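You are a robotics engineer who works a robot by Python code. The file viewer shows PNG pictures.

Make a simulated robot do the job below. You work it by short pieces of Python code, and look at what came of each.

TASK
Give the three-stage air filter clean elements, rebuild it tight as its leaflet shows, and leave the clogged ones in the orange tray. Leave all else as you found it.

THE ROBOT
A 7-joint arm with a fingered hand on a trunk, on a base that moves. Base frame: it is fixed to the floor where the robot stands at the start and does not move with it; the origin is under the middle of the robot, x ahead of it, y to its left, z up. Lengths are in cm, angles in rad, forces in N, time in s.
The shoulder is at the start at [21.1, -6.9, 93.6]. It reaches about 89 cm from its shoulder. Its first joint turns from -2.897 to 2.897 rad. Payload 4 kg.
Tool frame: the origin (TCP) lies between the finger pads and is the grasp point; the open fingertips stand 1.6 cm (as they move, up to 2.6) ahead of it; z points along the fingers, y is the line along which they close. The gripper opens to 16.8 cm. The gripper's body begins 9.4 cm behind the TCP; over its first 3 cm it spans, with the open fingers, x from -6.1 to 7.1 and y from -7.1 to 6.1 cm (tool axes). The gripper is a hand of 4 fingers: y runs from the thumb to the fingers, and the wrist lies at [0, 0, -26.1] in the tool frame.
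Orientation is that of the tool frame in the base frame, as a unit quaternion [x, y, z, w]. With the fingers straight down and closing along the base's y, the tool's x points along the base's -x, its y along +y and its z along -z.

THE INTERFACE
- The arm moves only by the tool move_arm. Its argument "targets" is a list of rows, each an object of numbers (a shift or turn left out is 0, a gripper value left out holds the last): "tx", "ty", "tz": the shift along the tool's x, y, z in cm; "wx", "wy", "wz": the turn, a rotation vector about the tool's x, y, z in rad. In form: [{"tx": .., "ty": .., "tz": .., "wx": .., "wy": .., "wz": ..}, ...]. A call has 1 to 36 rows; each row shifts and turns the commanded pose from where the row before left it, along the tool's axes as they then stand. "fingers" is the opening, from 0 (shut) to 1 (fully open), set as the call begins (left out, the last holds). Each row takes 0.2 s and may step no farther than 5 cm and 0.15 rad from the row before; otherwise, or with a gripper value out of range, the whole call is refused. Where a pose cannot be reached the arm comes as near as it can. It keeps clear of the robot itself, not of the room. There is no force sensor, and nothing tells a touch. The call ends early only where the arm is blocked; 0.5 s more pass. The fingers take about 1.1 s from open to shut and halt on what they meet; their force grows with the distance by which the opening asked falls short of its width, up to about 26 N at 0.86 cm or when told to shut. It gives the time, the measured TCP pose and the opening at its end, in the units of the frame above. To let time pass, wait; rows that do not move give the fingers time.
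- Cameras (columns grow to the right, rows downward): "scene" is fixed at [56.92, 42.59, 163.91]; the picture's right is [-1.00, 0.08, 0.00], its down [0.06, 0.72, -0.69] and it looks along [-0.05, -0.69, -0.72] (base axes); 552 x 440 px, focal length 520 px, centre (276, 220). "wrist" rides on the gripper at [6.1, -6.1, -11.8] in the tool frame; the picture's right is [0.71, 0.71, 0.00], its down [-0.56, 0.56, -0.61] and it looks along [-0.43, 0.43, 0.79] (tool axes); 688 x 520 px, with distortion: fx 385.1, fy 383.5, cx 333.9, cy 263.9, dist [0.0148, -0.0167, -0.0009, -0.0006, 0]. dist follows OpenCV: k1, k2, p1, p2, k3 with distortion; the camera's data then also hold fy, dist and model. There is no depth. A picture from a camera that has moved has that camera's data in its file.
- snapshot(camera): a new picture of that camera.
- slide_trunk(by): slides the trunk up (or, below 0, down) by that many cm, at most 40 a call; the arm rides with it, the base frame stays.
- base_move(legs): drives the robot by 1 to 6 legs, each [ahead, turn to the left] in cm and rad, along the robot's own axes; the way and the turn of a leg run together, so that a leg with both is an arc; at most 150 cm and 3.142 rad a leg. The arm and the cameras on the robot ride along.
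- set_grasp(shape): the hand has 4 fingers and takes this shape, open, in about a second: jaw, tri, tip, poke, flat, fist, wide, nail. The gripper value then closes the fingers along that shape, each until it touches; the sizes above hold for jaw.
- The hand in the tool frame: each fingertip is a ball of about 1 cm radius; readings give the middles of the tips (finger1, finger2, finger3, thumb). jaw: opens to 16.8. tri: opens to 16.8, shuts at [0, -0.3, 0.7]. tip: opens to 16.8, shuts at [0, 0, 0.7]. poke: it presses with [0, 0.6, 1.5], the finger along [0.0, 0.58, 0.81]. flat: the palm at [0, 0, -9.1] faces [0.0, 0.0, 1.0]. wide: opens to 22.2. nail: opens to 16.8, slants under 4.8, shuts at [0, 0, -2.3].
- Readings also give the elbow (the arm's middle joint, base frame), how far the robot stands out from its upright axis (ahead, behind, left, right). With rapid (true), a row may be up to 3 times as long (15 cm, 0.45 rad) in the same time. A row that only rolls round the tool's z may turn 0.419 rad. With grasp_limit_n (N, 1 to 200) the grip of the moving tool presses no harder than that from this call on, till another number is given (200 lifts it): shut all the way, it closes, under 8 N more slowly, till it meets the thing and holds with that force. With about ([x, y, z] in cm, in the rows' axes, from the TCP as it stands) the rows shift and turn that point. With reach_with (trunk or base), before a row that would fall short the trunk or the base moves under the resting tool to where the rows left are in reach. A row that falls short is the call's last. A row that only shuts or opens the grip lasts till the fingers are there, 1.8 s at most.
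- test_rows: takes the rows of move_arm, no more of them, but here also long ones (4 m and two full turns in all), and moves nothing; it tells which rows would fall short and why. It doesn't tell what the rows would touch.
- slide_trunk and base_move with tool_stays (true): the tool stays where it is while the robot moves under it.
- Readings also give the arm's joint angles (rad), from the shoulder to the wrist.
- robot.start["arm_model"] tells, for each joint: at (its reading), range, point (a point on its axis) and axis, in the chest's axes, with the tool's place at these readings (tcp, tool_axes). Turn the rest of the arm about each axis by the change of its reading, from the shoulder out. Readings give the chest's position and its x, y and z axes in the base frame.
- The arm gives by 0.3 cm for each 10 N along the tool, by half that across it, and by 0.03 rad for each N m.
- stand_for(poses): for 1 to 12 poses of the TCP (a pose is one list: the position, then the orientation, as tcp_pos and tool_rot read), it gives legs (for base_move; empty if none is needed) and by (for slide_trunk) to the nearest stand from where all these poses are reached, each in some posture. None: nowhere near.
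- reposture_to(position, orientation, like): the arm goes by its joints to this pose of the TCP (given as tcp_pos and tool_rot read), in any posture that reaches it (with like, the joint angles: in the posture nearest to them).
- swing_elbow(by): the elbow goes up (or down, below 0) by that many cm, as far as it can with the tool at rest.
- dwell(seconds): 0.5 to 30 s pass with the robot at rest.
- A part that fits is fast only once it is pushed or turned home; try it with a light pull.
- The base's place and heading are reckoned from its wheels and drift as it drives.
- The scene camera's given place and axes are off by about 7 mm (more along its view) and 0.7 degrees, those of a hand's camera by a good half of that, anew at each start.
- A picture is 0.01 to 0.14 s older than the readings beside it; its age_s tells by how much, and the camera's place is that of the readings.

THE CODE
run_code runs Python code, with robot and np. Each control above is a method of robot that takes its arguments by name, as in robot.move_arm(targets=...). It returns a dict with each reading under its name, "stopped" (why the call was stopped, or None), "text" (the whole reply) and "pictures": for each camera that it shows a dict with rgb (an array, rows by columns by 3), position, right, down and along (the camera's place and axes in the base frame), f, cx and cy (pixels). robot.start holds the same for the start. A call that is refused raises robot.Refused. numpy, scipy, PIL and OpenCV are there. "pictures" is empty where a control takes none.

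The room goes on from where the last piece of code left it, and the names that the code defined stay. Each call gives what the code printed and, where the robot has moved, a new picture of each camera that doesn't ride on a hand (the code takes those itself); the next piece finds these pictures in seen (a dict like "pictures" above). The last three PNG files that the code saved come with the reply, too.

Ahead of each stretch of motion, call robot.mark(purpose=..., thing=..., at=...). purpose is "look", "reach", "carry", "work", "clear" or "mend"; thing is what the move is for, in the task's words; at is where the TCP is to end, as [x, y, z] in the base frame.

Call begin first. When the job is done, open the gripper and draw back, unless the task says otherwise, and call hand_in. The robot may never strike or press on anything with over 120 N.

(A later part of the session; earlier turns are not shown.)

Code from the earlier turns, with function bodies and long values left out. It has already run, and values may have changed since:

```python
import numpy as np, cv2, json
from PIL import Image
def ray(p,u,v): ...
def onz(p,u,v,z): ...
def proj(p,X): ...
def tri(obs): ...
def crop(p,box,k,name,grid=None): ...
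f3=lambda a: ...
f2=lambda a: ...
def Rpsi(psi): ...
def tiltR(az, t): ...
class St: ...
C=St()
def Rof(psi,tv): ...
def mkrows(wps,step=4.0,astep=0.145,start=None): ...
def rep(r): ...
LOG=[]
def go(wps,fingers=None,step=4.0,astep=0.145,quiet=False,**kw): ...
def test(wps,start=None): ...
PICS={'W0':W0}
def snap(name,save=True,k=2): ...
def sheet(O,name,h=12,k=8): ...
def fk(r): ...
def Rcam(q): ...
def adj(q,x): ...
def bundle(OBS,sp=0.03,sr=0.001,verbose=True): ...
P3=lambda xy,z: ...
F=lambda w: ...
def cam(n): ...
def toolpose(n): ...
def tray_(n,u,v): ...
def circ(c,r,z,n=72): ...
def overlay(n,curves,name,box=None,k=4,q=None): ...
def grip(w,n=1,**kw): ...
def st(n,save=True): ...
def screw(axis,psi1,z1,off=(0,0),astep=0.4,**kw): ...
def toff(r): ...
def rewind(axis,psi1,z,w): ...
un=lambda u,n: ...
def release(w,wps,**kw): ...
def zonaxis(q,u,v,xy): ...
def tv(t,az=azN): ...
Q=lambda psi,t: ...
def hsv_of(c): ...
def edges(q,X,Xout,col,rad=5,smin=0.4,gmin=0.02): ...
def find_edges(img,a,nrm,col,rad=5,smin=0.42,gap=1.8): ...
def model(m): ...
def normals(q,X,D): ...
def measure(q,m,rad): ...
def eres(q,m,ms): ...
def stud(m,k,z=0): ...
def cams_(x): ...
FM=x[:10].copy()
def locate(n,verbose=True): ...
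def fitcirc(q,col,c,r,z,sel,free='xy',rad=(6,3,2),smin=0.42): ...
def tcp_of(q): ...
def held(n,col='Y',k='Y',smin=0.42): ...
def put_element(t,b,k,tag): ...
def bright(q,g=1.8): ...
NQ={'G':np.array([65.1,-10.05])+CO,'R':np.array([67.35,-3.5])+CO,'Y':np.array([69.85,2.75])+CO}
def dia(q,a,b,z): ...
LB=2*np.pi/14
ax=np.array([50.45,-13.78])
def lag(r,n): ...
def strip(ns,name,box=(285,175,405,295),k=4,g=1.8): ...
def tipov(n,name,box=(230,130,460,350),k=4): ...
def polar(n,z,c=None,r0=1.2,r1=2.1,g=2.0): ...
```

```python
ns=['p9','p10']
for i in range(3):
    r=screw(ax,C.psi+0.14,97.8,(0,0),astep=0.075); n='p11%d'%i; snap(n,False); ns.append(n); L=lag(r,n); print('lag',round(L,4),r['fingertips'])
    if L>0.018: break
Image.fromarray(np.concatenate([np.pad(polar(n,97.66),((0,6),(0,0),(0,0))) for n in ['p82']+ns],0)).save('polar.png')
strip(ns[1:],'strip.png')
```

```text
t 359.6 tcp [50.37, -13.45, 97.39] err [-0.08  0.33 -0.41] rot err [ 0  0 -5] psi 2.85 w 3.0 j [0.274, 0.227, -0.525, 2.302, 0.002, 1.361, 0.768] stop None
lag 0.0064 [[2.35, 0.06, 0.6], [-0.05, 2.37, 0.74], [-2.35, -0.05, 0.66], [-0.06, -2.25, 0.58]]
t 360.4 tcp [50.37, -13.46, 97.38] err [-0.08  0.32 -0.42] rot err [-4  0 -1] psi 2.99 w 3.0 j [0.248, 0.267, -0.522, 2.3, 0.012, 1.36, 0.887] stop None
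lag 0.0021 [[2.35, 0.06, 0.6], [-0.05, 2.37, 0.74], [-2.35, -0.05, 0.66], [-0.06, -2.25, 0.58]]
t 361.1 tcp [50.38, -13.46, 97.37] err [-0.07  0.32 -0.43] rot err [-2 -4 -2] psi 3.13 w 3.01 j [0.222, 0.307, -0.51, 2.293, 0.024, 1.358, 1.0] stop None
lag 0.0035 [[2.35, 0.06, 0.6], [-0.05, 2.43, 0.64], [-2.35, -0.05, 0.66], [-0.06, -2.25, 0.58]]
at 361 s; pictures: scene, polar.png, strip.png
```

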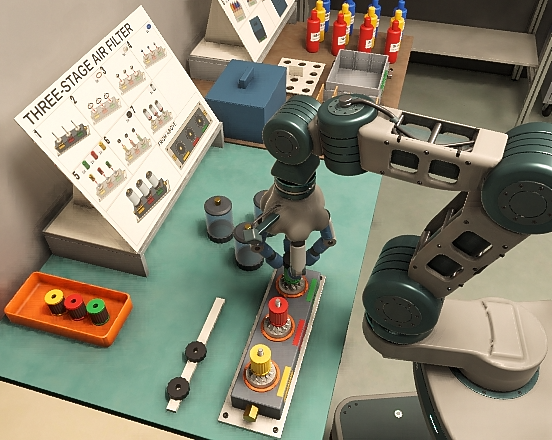

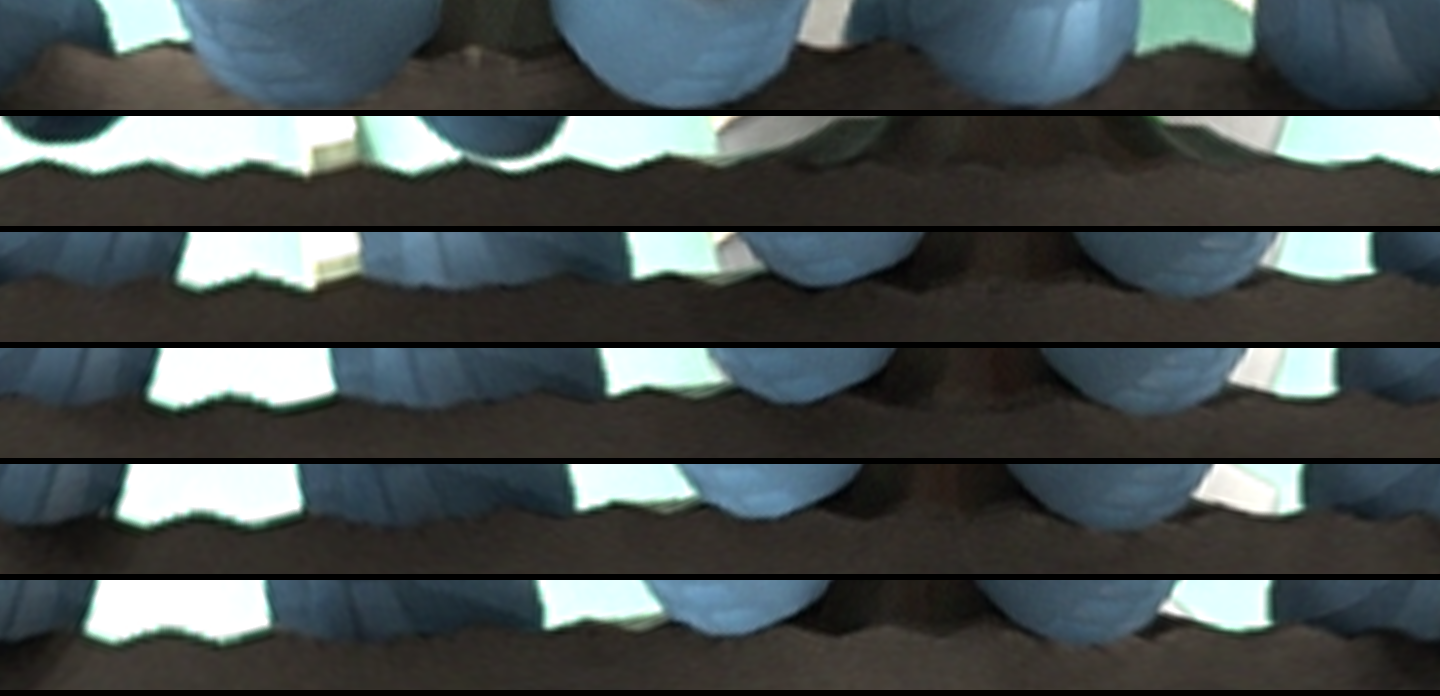

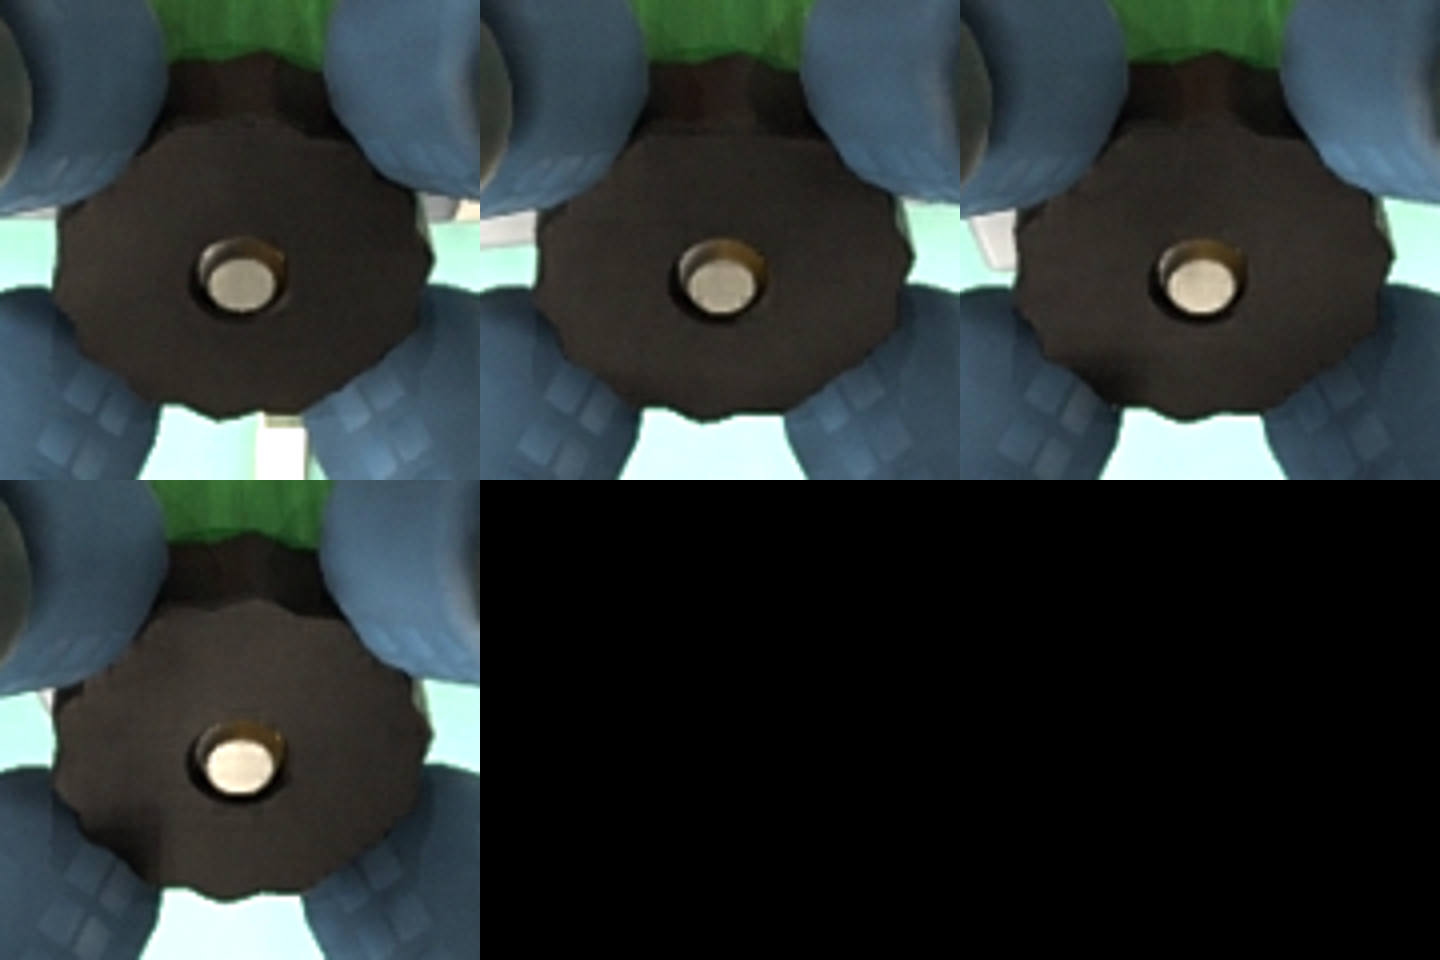

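```python
for i in range(3,6):
    r=screw(ax,C.psi+0.25,97.8,(0,0),astep=0.09); n='p11%d'%i; snap(n,False); ns.append(n); L=lag(r,n); print('lag',round(L,4),r['fingertips'])
    if L>0.015 or abs(r['fingertips'][1][1])<2.15: break
Image.fromarray(np.concatenate([np.pad(polar(n,97.66),((0,6),(0,0),(0,0))) for n in ns[4:]],0)).save('polar.png')
strip(['f3','h2']+ns[4:],'strip.png')
```

```text
t 362.0 tcp [50.3, -13.5, 97.57] err [-0.15  0.28 -0.23] rot err [ -2  -4 -10] psi 3.38 w 2.99 j [0.18, 0.382, -0.499, 2.283, 0.024, 1.358, 1.21] stop None
lag 0.0107 [[1.93, 0.03, 0.33], [0.02, 2.05, 0.48], [-1.98, -0.03, 0.46], [-0.08, -1.94, 0.56]]
at 362 s; pictures: scene, polar.png, strip.png
```

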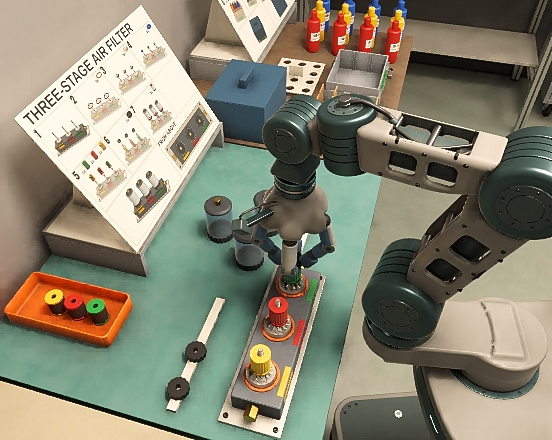

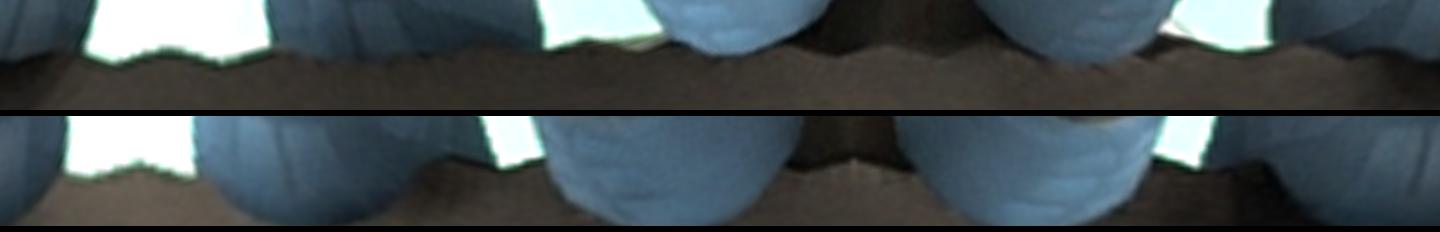

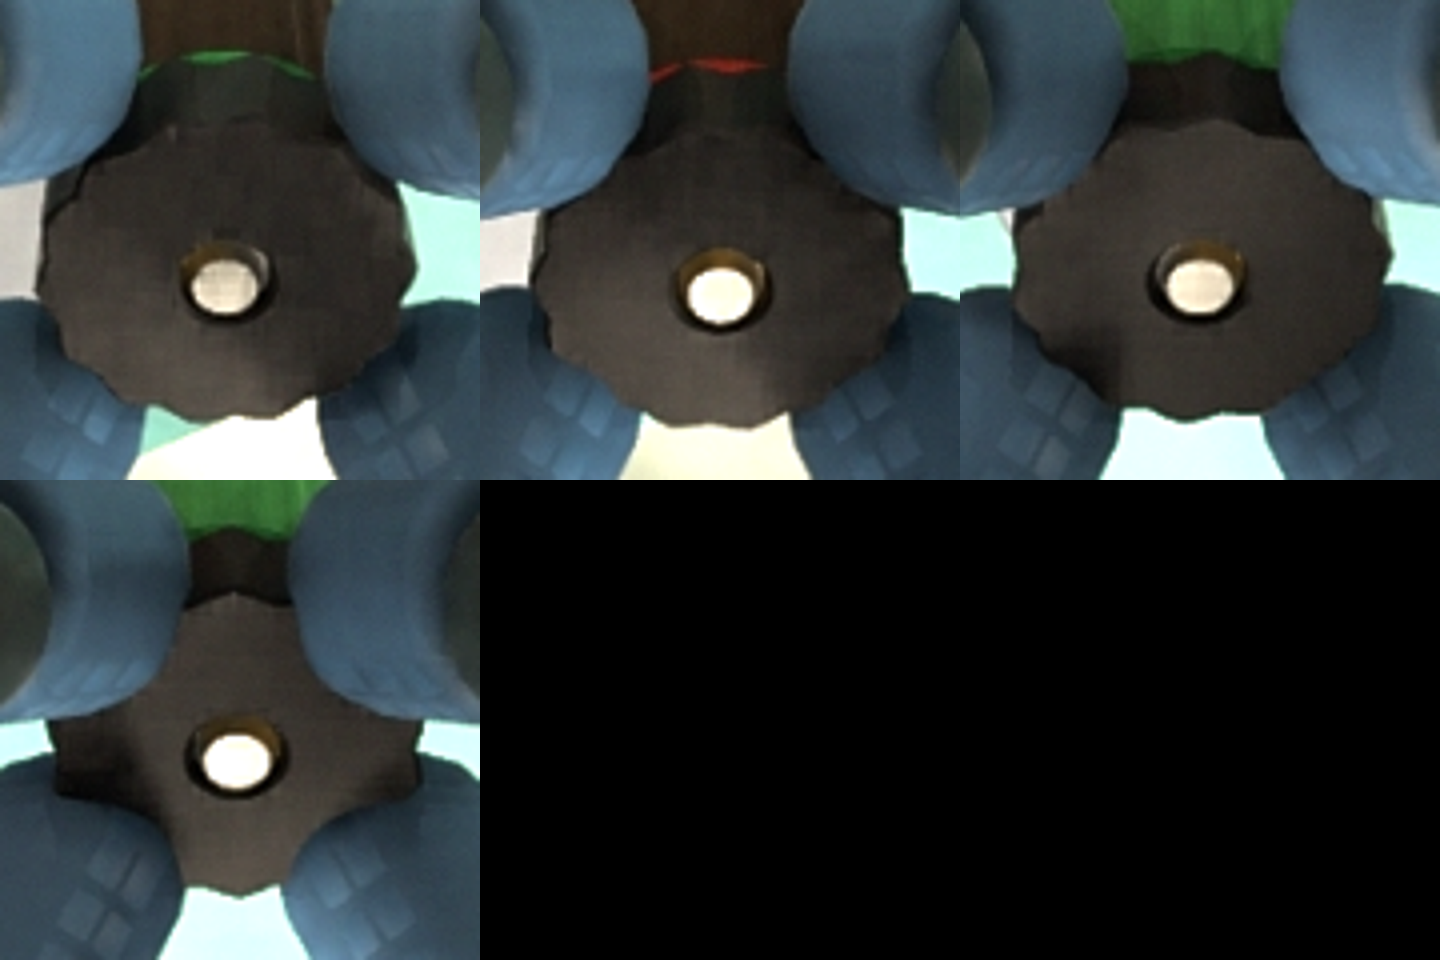

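```python
ns=ns[-1:]
for i in range(2):
    r=screw(ax,C.psi+0.12,97.8,(0,0),astep=0.06); n='p12%d'%i; snap(n,False); ns.append(n); L=lag(r,n); print('lag',round(L,4),r['fingertips'])
    if L>0.02: break
Image.fromarray(np.concatenate([np.pad(polar(n,97.66),((0,6),(0,0),(0,0))) for n in ns],0)).save('polar.png')
strip(ns,'strip.png')
```

```text
t 362.8 tcp [50.3, -13.51, 97.57] err [-0.15  0.27 -0.23] rot err [-5 -3 -9] psi 3.50 w 2.99 j [0.161, 0.419, -0.492, 2.278, 0.021, 1.358, 1.318] stop None
lag 0.0078 [[1.93, 0.03, 0.33], [0.02, 2.05, 0.48], [-1.98, -0.03, 0.46], [-0.08, -1.94, 0.56]]
t 363.4 tcp [50.3, -13.51, 97.56] err [-0.15  0.27 -0.24] rot err [ -4  -1 -16] psi 3.62 w 2.99 j [0.143, 0.454, -0.485, 2.276, 0.019, 1.354, 1.415] stop None
lag 0.0169 [[1.93, 0.03, 0.33], [0.02, 2.05, 0.48], [-1.98, -0.03, 0.46], [-0.08, -1.94, 0.56]]
at 363 s; pictures: scene, polar.png, strip.png
```

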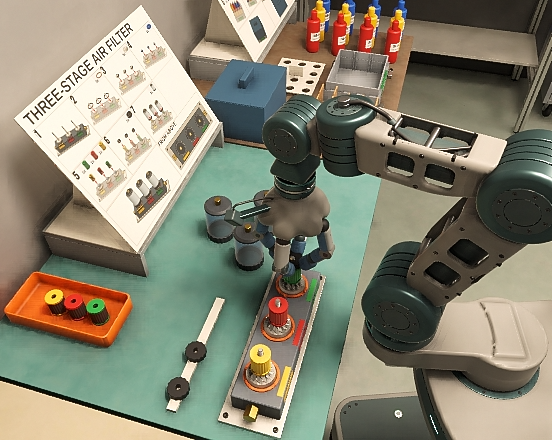

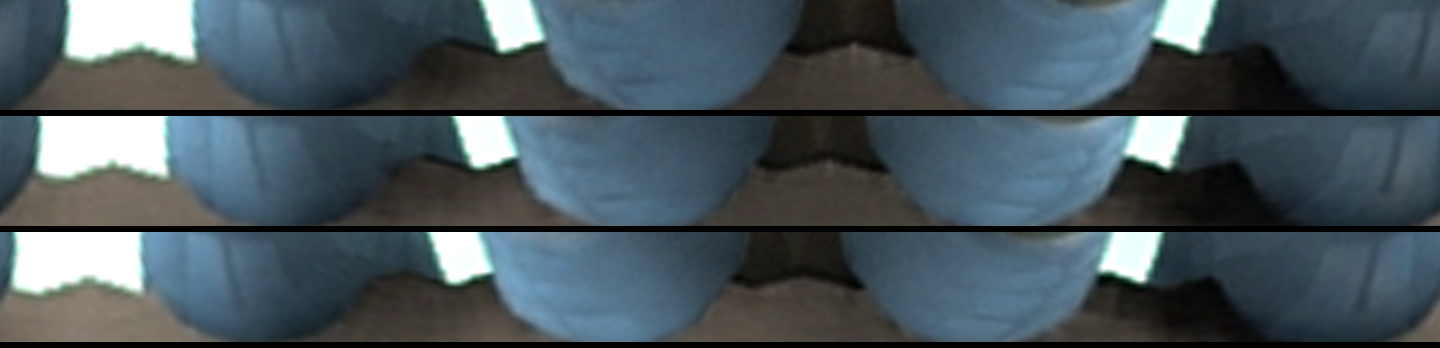

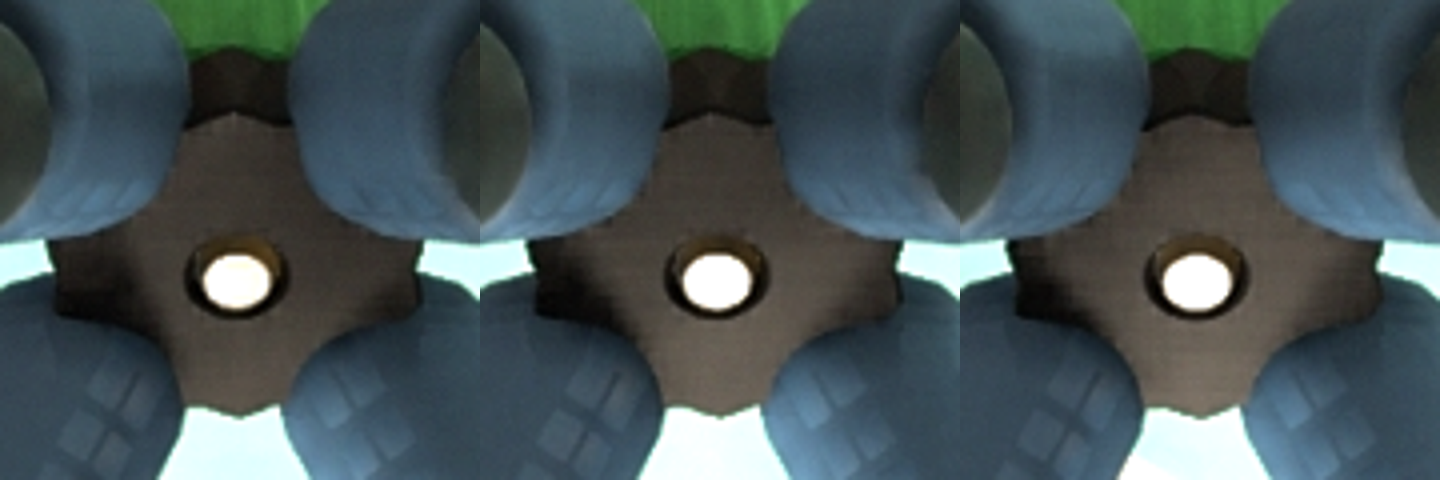

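```python
import inspect
robot.mark(purpose='work',thing='black nut on the green element',at=[50.45,-13.78,97.8])
r=screw(ax,C.psi+0.14,97.8,astep=0.15); snap('p130'); print('lag',lag(r,'p130'),r['fingertips'],r['grip_width'])
Image.fromarray(np.vstack([polar(n,97.65) for n in ['p113','p120','p121','p130']])).save('pol.png')
```

```text
t 363.9 tcp [50.3, -13.51, 97.57] err [-0.15  0.27 -0.23] rot err [ -5  -3 -18] psi 3.76 w 2.99 j [0.12, 0.496, -0.478, 2.269, 0.017, 1.353, 1.539] stop None
lag 0.0170812104028897 [[1.93, 0.03, 0.33], [0.02, 2.05, 0.48], [-1.98, -0.03, 0.46], [-0.08, -1.94, 0.56]] 2.99
at 364 s; pictures: scene, p130.png, pol.png
```

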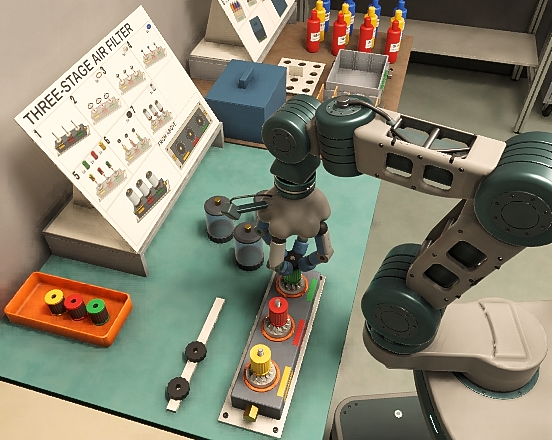

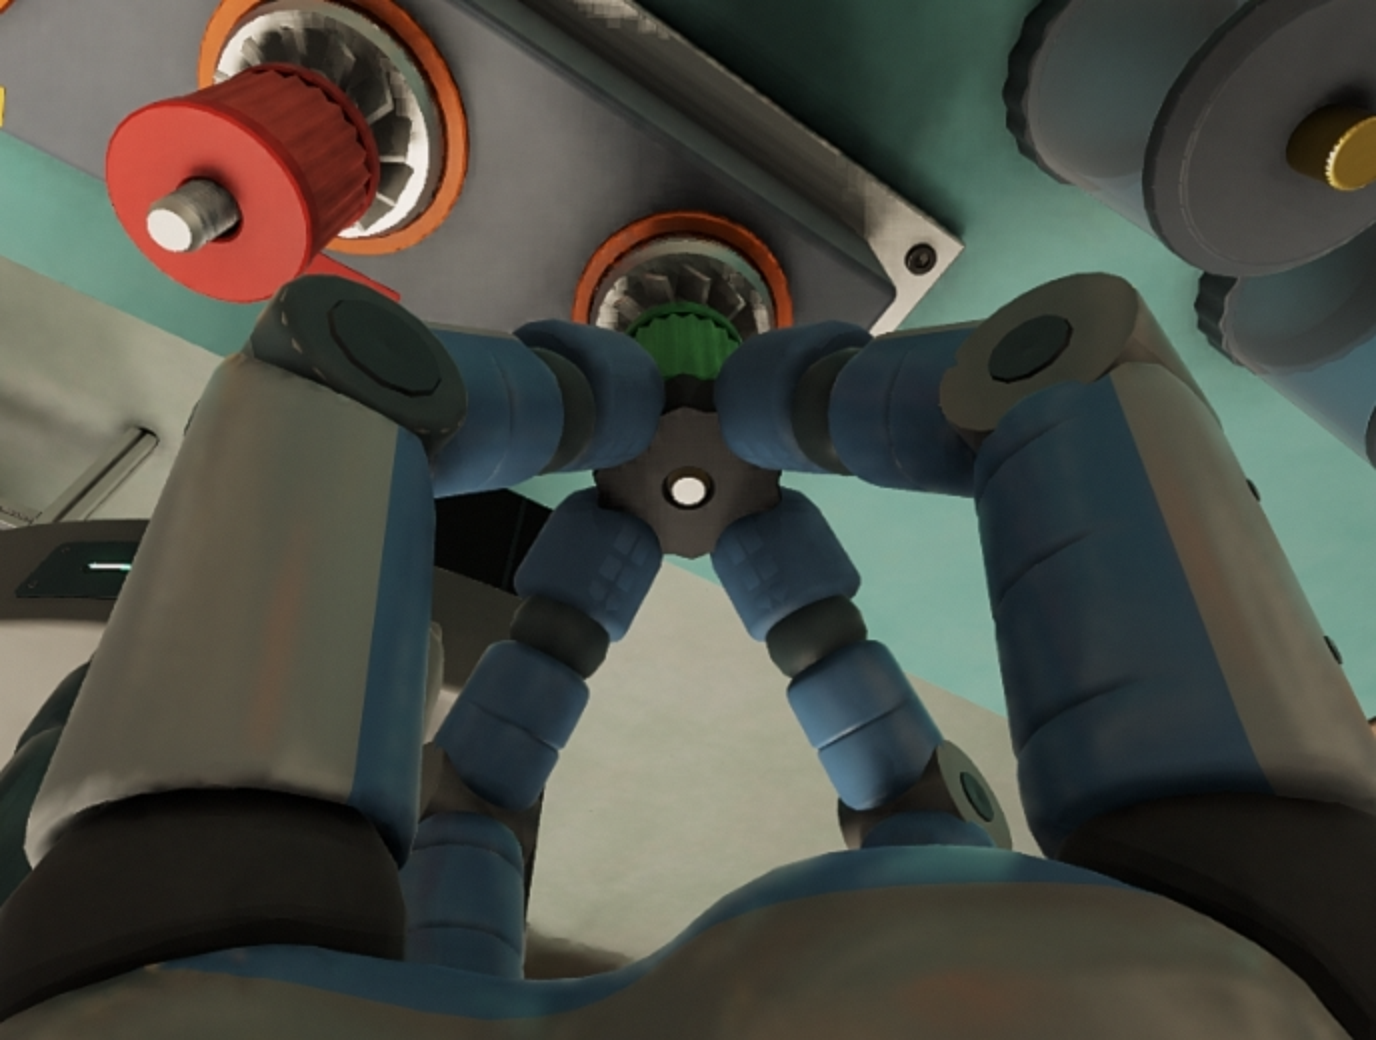

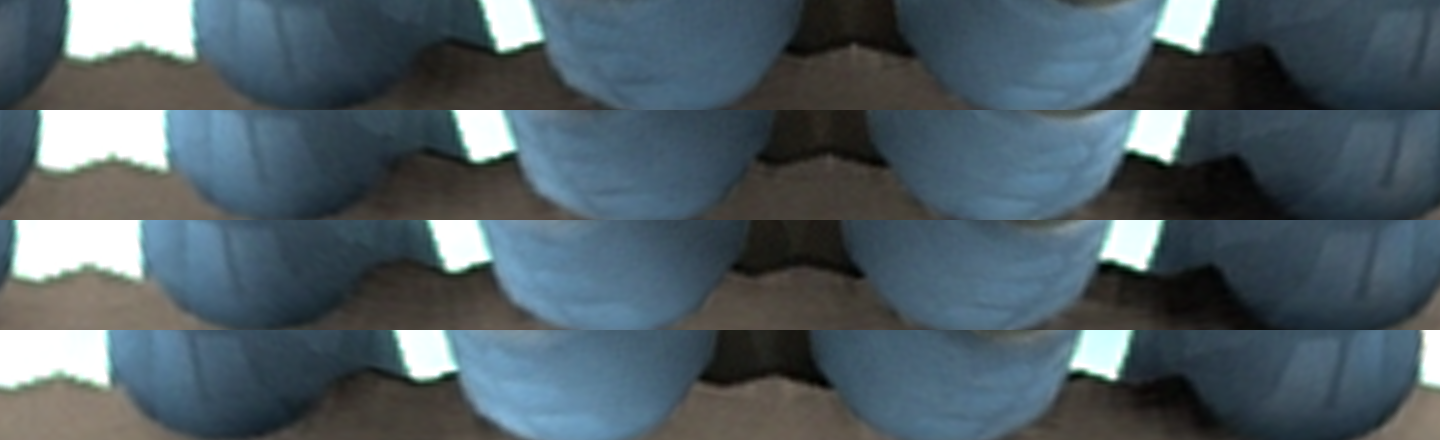

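```python
r=screw(ax,C.psi+0.2,97.8,astep=0.15); snap('p131',False); print('lag',lag(r,'p131'),r['fingertips'],r['grip_width'])
Image.fromarray(np.vstack([polar(n,97.65) for n in ['p120','p121','p130','p131']])).save('pol.png')
```

```text
t 364.7 tcp [50.3, -13.51, 97.56] err [-0.15  0.27 -0.24] rot err [ -3  -1 -20] psi 3.96 w 2.99 j [0.087, 0.552, -0.468, 2.262, 0.012, 1.347, 1.716] stop None
lag 0.0187259119077346 [[1.93, 0.03, 0.33], [0.02, 2.05, 0.48], [-1.98, -0.03, 0.46], [-0.08, -1.94, 0.56]] 2.99
at 365 s; pictures: scene, pol.png
```

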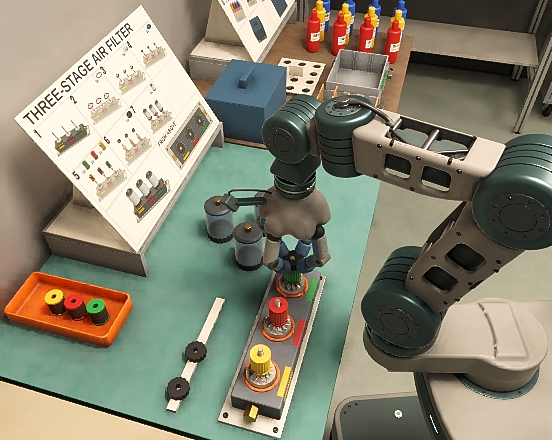

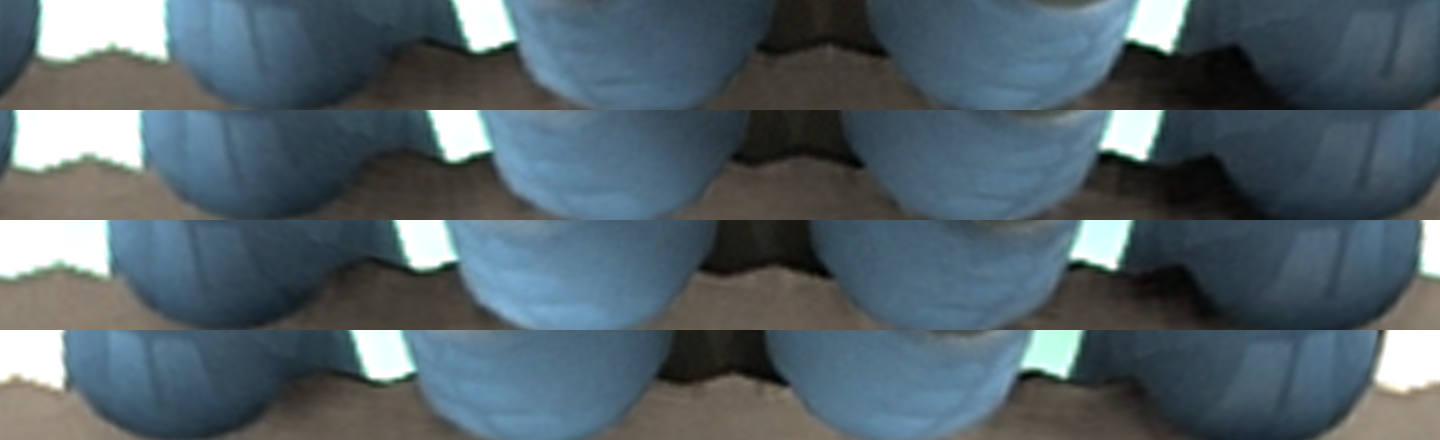

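```python
r=screw(ax,C.psi+0.3,97.8,astep=0.15); snap('p132',False); print('lag',lag(r,'p132'),r['fingertips'],r['grip_width'])
Image.fromarray(np.vstack([polar(n,97.65) for n in ['p121','p130','p131','p132']])).save('pol.png')
strip(['p9','p110','p132'],'s.png')
```

```text
t 365.4 tcp [50.3, -13.49, 97.57] err [-0.15  0.29 -0.23] rot err [ -4  -2 -26] psi 4.26 w 3.0 j [0.061, 0.599, -0.457, 2.255, 0.012, 1.347, 1.991] stop None
lag 0.02612010093076665 [[1.93, 0.03, 0.33], [-0.03, 2.08, 0.56], [-1.97, 0.06, 0.39], [-0.08, -1.94, 0.56]] 3.0
at 365 s; pictures: scene, pol.png, s.png
```

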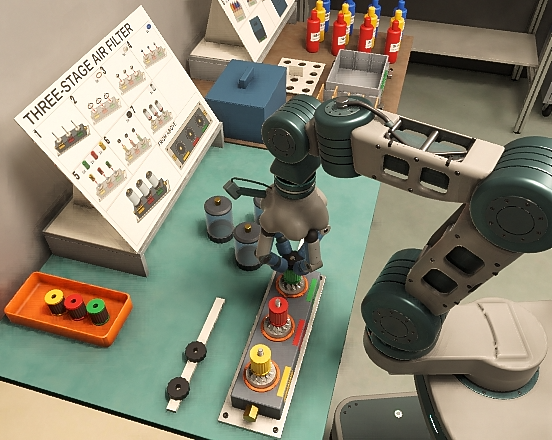

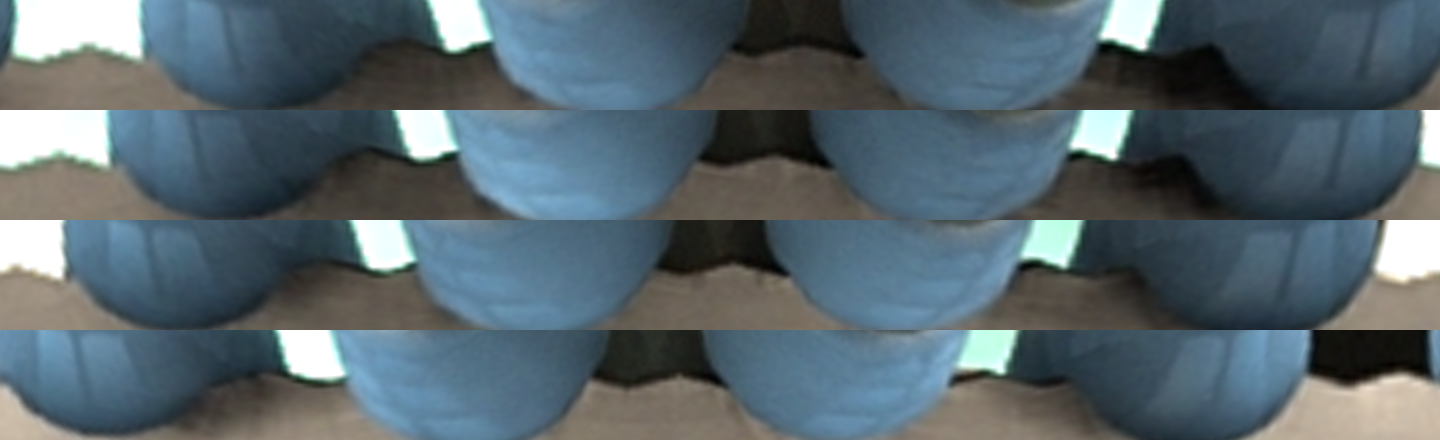

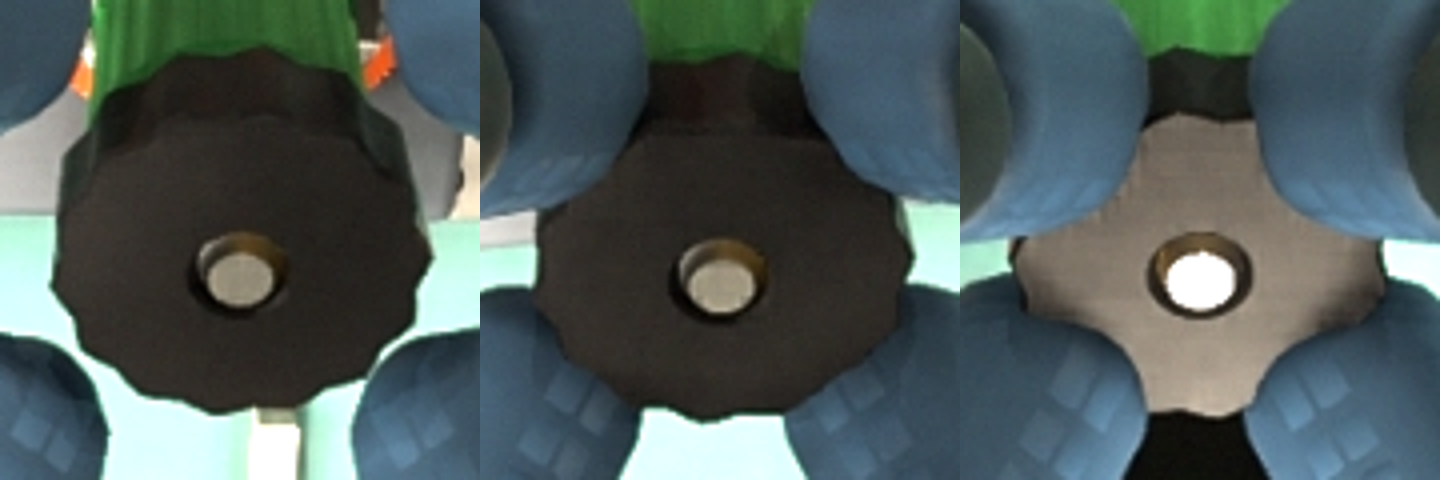

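```python
q=NQ['R']
wps=[(P3(ax,100.8),C.psi),(P3(ax+0.25*(q-ax),102),3.6),(P3(ax+0.7*(q-ax),100.5),2.4),(P3(ax+0.95*(q-ax),95.5),1.55),(P3(q,91),1.15)]
test(wps)
robot.mark(purpose='clear',thing='black nut on the green element',at=[50.45,-13.78,100.8])
release(4.6,wps[:1],n=2)
robot.mark(purpose='reach',thing='black nut for the red element',at=[q[0],q[1],87.6])
go(wps[1:]); st('r0')
```

```text
t 367.1 tcp [50.34, -13.46, 100.4] err [-0.11  0.32 -0.4 ] rot err [-2  1 -3] psi 4.26 w 4.72 j [0.058, 0.6, -0.461, 2.154, 0.017, 1.45, 2.007] stop None
t 372.1 tcp [67.24, -3.55, 90.52] err [-0.16  0.17 -0.48] rot err [ 7  3 -5] psi 1.15 w 4.72 j [0.218, -0.223, 0.11, 1.953, 0.002, 1.086, -0.421] stop None
   r0 pose [67.26 -3.43 90.77] d [-0.14  0.29 -0.23] rot [-1.32  6.21  3.79]
at 372 s; pictures: scene, r0.png
```

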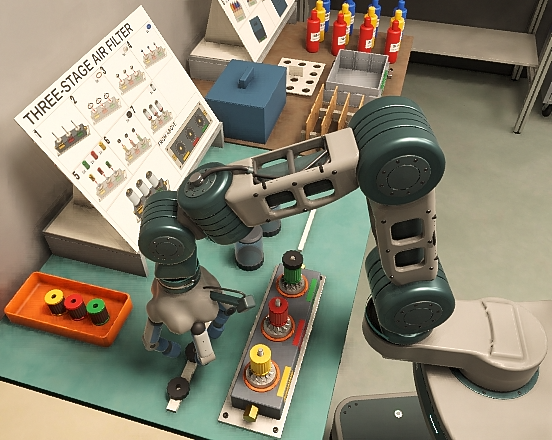

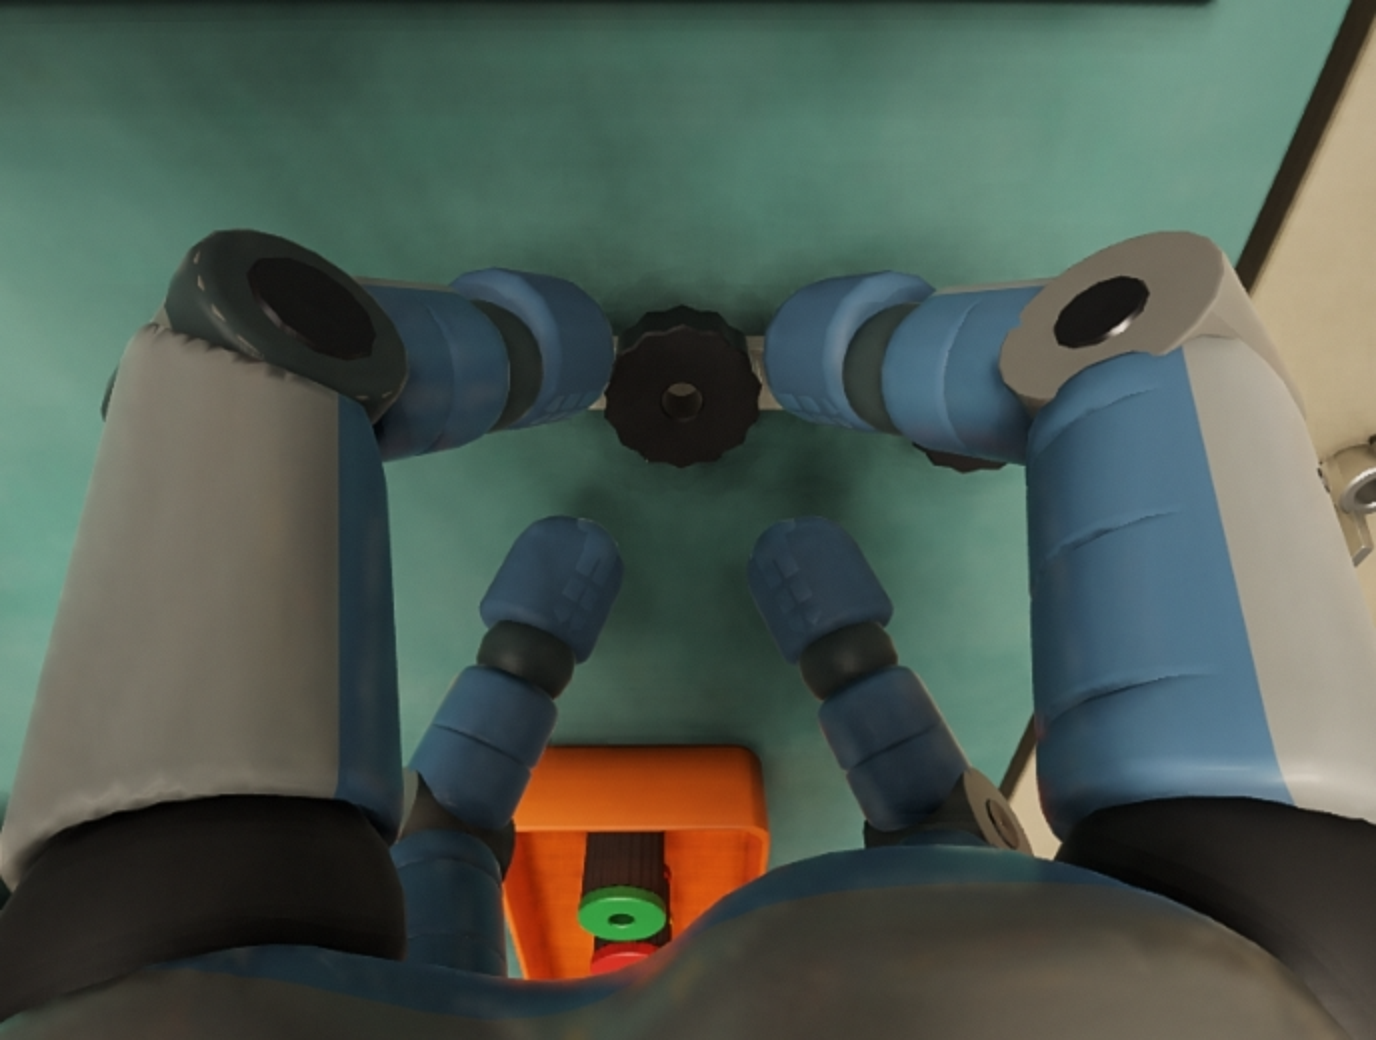

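```python
u,v=f2((682,400)) if False else ((682+.5)/2-.5,(400+.5)/2-.5)
X=onz(cam('r0'),u,v,87.3); P,R=toolpose('r0'); print(X,P,X[:2]-P[:2], P+R[:,2]*3.4)
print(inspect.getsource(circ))
overlay('r0',[circ(X,1.75),circ(X,0.45)],'o.png',box=(280,135,400,255),k=8)
```

```text
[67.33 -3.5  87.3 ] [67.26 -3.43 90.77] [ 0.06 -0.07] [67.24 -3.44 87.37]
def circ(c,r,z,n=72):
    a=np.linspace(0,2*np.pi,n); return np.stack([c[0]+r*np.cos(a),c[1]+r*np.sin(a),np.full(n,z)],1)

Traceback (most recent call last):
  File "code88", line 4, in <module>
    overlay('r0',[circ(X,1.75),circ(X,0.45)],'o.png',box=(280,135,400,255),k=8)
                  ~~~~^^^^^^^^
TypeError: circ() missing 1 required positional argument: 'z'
at 372 s; pictures: none, as the robot has not moved
```

```python
q=NQ['R']+np.array([0.07,-0.06]); ax=stud(FM,'R')[:2]+np.array([0.08,-0.21]); print(ax)
robot.mark(purpose='reach',thing='black nut for the red element',at=[q[0],q[1],87.6])
go([(P3(q,87.6),None,None,2.0)]); grip(0); snap('r1',False)
for ps in (-1.55,-1.65,-1.75):
    wps=[(P3(q,90.5),None,None,2.0),(P3(q+0.1*(ax-q),96),0.6),(P3(q+0.35*(ax-q),100.5),-0.1),(P3(q+0.8*(ax-q),101.8),-1.0),(P3(ax,100.2),ps)]
    print(ps,test(wps))
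crop(PICS['r1'],(240,140,440,340),4,'c.png')
```

```text
[53.62 -5.35]
t 372.9 tcp [67.35, -3.42, 87.07] err [-0.12  0.36 -0.53] rot err [4 2 0] psi 1.15 w 4.72 j [0.222, -0.223, 0.168, 2.012, 0.002, 0.969, -0.419] stop None
t 374.3 tcp [67.33, -3.4, 87.1] err [-0.14  0.38 -0.5 ] rot err [4 2 0] psi 1.15 w 2.97 j [0.222, -0.223, 0.166, 2.012, 0.002, 0.969, -0.417] stop None
  tips [[2.3, -0.03, 0.58], [-0.07, 2.42, 0.76], [-2.37, 0.02, 0.58], [0.05, -2.2, 0.62]]
-1.55 every row is in reach
fingertips at the last pose, as now bent (base frame): [[53.4, -7.4, 99.2], [51.1, -5.0, 99.2], [53.5, -2.7, 99.2], [55.8, -5.1, 99.2]]
-1.65 every row is in reach
fingertips at the last pose, as now bent (base frame): [[53.6, -7.4, 99.2], [51.1, -5.3, 99.2], [53.3, -2.7, 99.2], [55.8, -4.9, 99.2]]
-1.75 every row is in reach
fingertips at the last pose, as now bent (base frame): [[53.9, -7.3, 99.2], [51.1, -5.5, 99.2], [53.0, -2.7, 99.2], [55.7, -4.7, 99.2]]
at 374 s; pictures: scene, c.png
```

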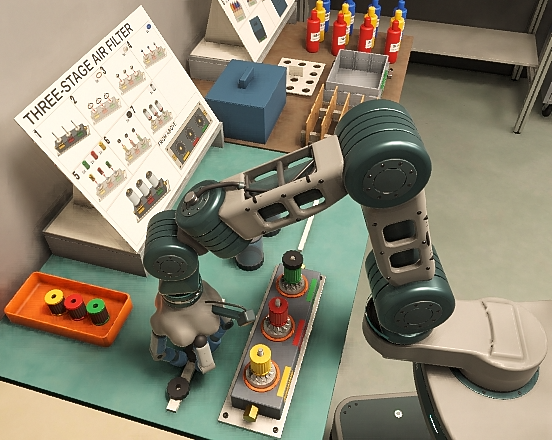

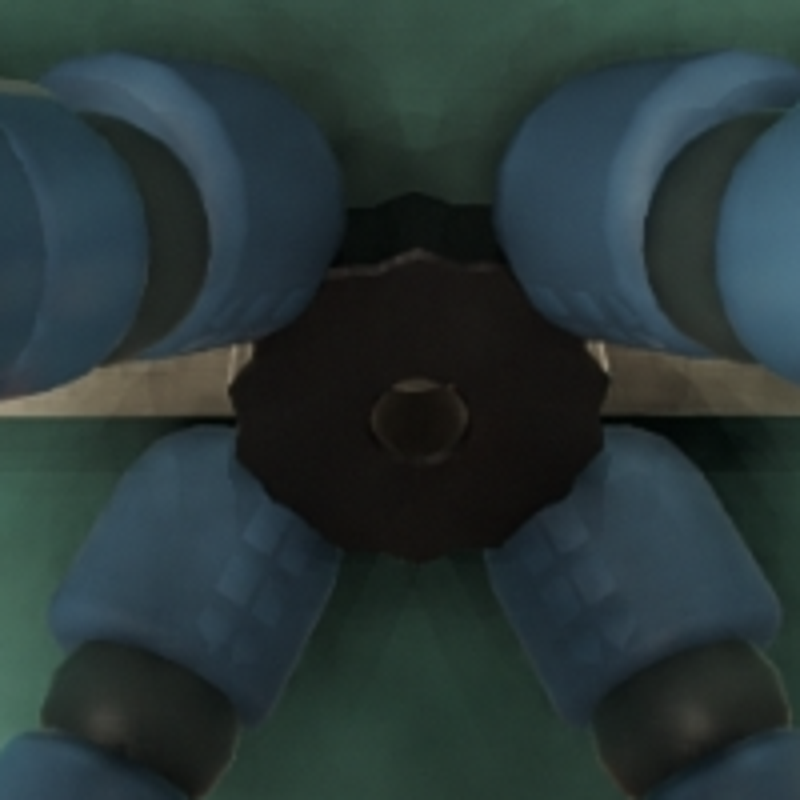

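```python
robot.mark(purpose='carry',thing='black nut for the red element',at=[ax[0],ax[1],98.0])
wps=[(P3(q,90.5),None,None,2.0),(P3(q+0.1*(ax-q),96),0.6),(P3(q+0.35*(ax-q),100.5),-0.1),(P3(q+0.8*(ax-q),101.8),-1.0),(P3(ax,100.2),-1.7)]
r=go(wps); st('r2'); qq=locate('r2'); P,R=tcp_of(qq); print('tcp',P,'stud',stud(FM,'R'),'d',P[:2]-stud(FM,'R')[:2],R[:,2],r['fingertips'])
s=stud(FM,'R')
overlay('r2',[circ(P,1.75,P[2]-0.08),circ(P,0.45,P[2]-0.08),circ(s,0.3,97.75),circ(s,1.5,96.45)],'o.png',box=(270,140,420,300),k=6,q=bright(qq,1.8))
```

```text
t 379.4 tcp [53.65, -5.14, 99.82] err [ 0.03  0.21 -0.38] rot err [-3  3 -2] psi -1.70 w 2.97 j [0.75, -1.009, -0.3, 2.053, 0.009, 1.391, -3.021] stop None
   r2 pose [ 53.6   -5.13 100.09] d [-0.02  0.22 -0.11] rot [-1.42  1.31  3.47]
  loc r2 55 0.25 shift [ 0.06 -0.07 -0.11] [ 0.38 -0.09  0.44]
tcp [53.66 -5.2  99.98] stud [53.54 -5.14  0.  ] d [ 0.12 -0.06] [-0. -0. -1.] [[2.3, -0.03, 0.58], [-0.07, 2.42, 0.76], [-2.37, 0.02, 0.58], [0.05, -2.2, 0.62]]
at 379 s; pictures: scene, r2.png, o.png
```

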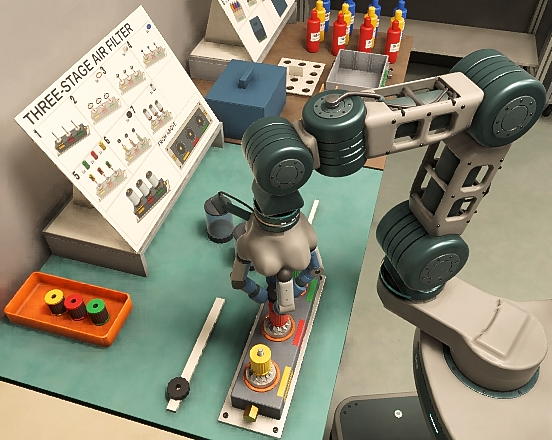

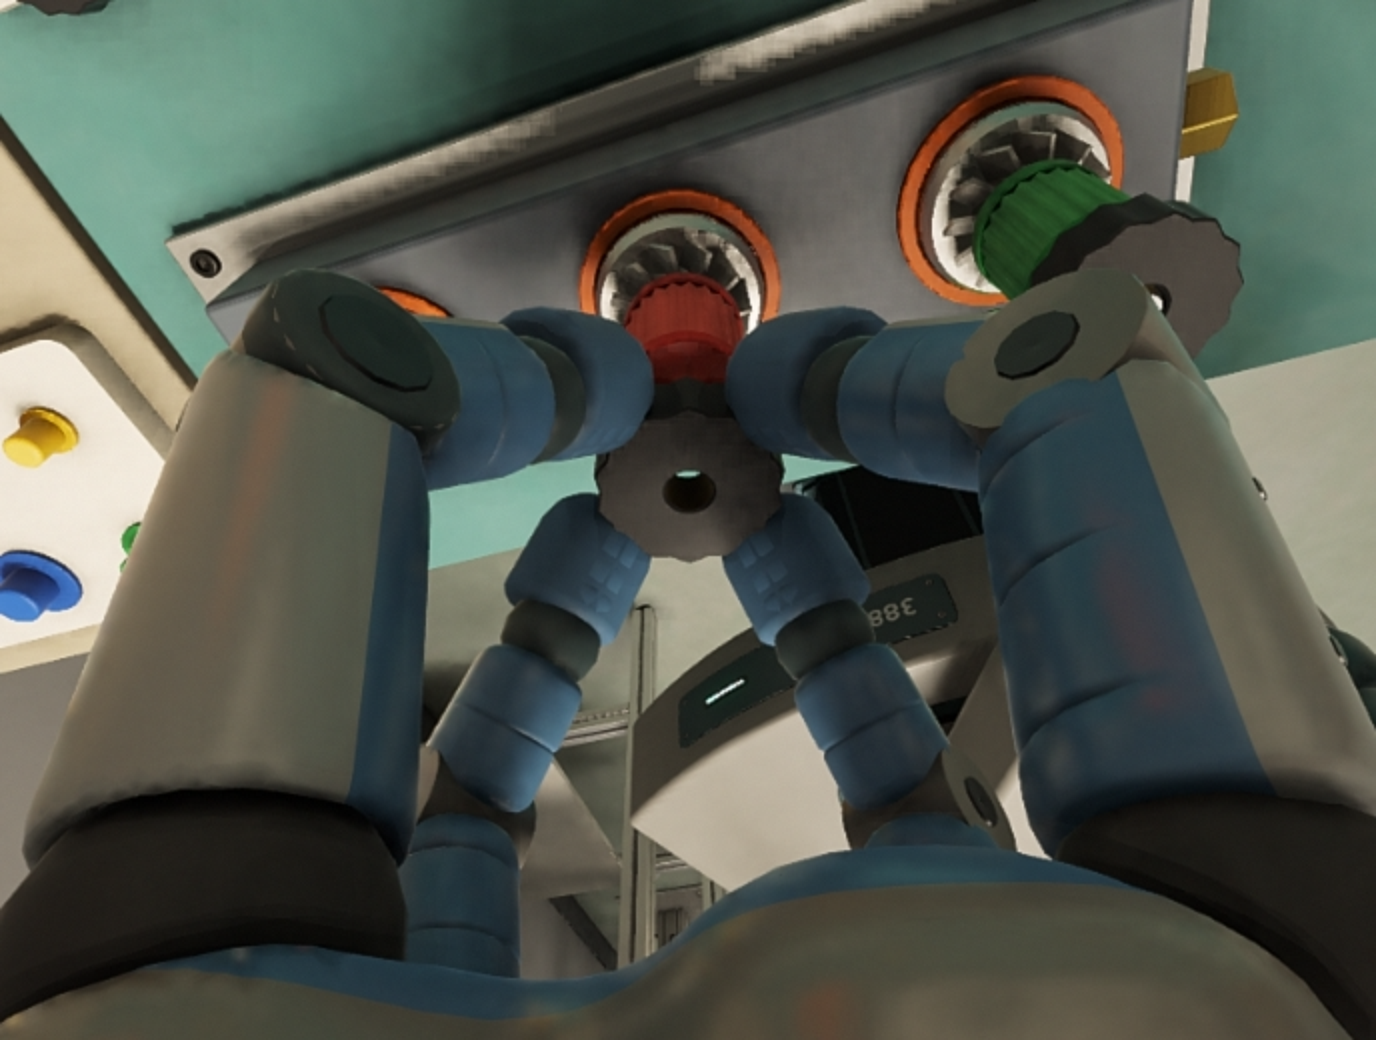

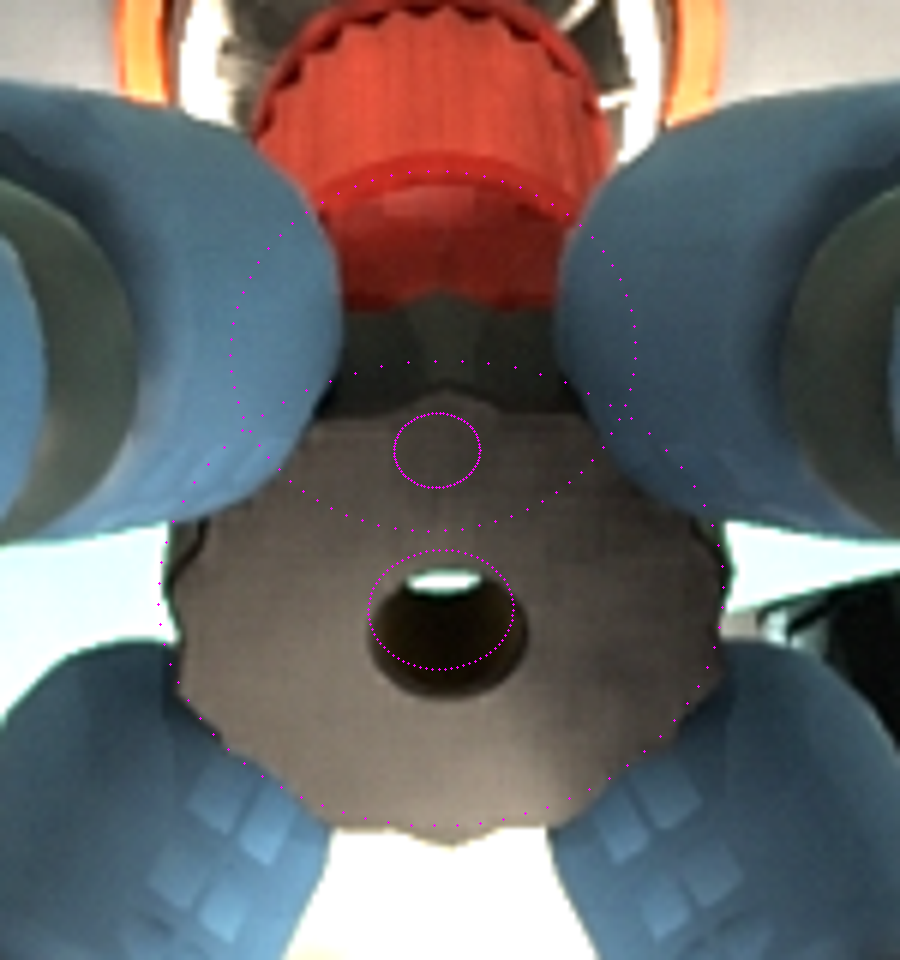

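```python
for dz in (-0.1,0,0.1):
    X=onz(qq,270+448.5/6-.5,140+633.5/6-.5,P[2]+dz); print(dz,X,'vs stud',X[:2]-s[:2],'in tool',R.T@(X-P))
print(toff(r), (R@np.r_[toff(r),0])[:2]+P[:2]-s[:2])
P1,R1=toolpose('r1'); X1=onz(cam('r1'),240+420.5/4-.5,140+420.5/4-.5,87.3); print(P1,R1.T@(X1-P1))
```

```text
-0.1 [53.48 -5.13 99.88] vs stud [-0.06  0.01] in tool [-0.1   0.17  0.1 ]
0 [53.54 -5.17 99.98] vs stud [-0.   -0.03] in tool [-0.05  0.11  0.  ]
0.1 [ 53.6   -5.21 100.08] vs stud [ 0.06 -0.07] in tool [-0.    0.06 -0.1 ]
[-0.04  0.11] [ 0.   -0.04]
[67.43 -3.55 87.3 ] [-0.02  0.11 -0.  ]
at 379 s; pictures: none, as the robot has not moved
```

```python
r=go([(P3(ax+np.array([0,0.02]),98.5),None,None,0.9)]); st('r3',False); qq=locate('r3'); P,R=tcp_of(qq); print(P,(R@np.r_[toff(r),0])[:2]+P[:2]-s[:2],r['fingertips'])
strip(['r2','r3'],'s.png',k=6)
```

```text
t 380.3 tcp [53.59, -5.17, 98.09] err [-0.03  0.16 -0.41] rot err [-3  3  2] psi -1.70 w 2.97 j [0.754, -1.016, -0.295, 2.107, 0.003, 1.333, -3.009] stop None
   r3 pose [53.53 -5.07 98.41] d [-0.09  0.26 -0.09] rot [-1.31  3.62 -2.11]
  loc r3 59 0.55 shift [ 0.06 -0.05 -0.13] [-0.95 -0.61 -0.95]
[53.59 -5.11 98.29] [-0.06  0.05] [[2.3, -0.03, 0.58], [-0.07, 2.42, 0.76], [-2.37, 0.02, 0.58], [0.05, -2.2, 0.62]]
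at 380 s; pictures: scene, s.png
```

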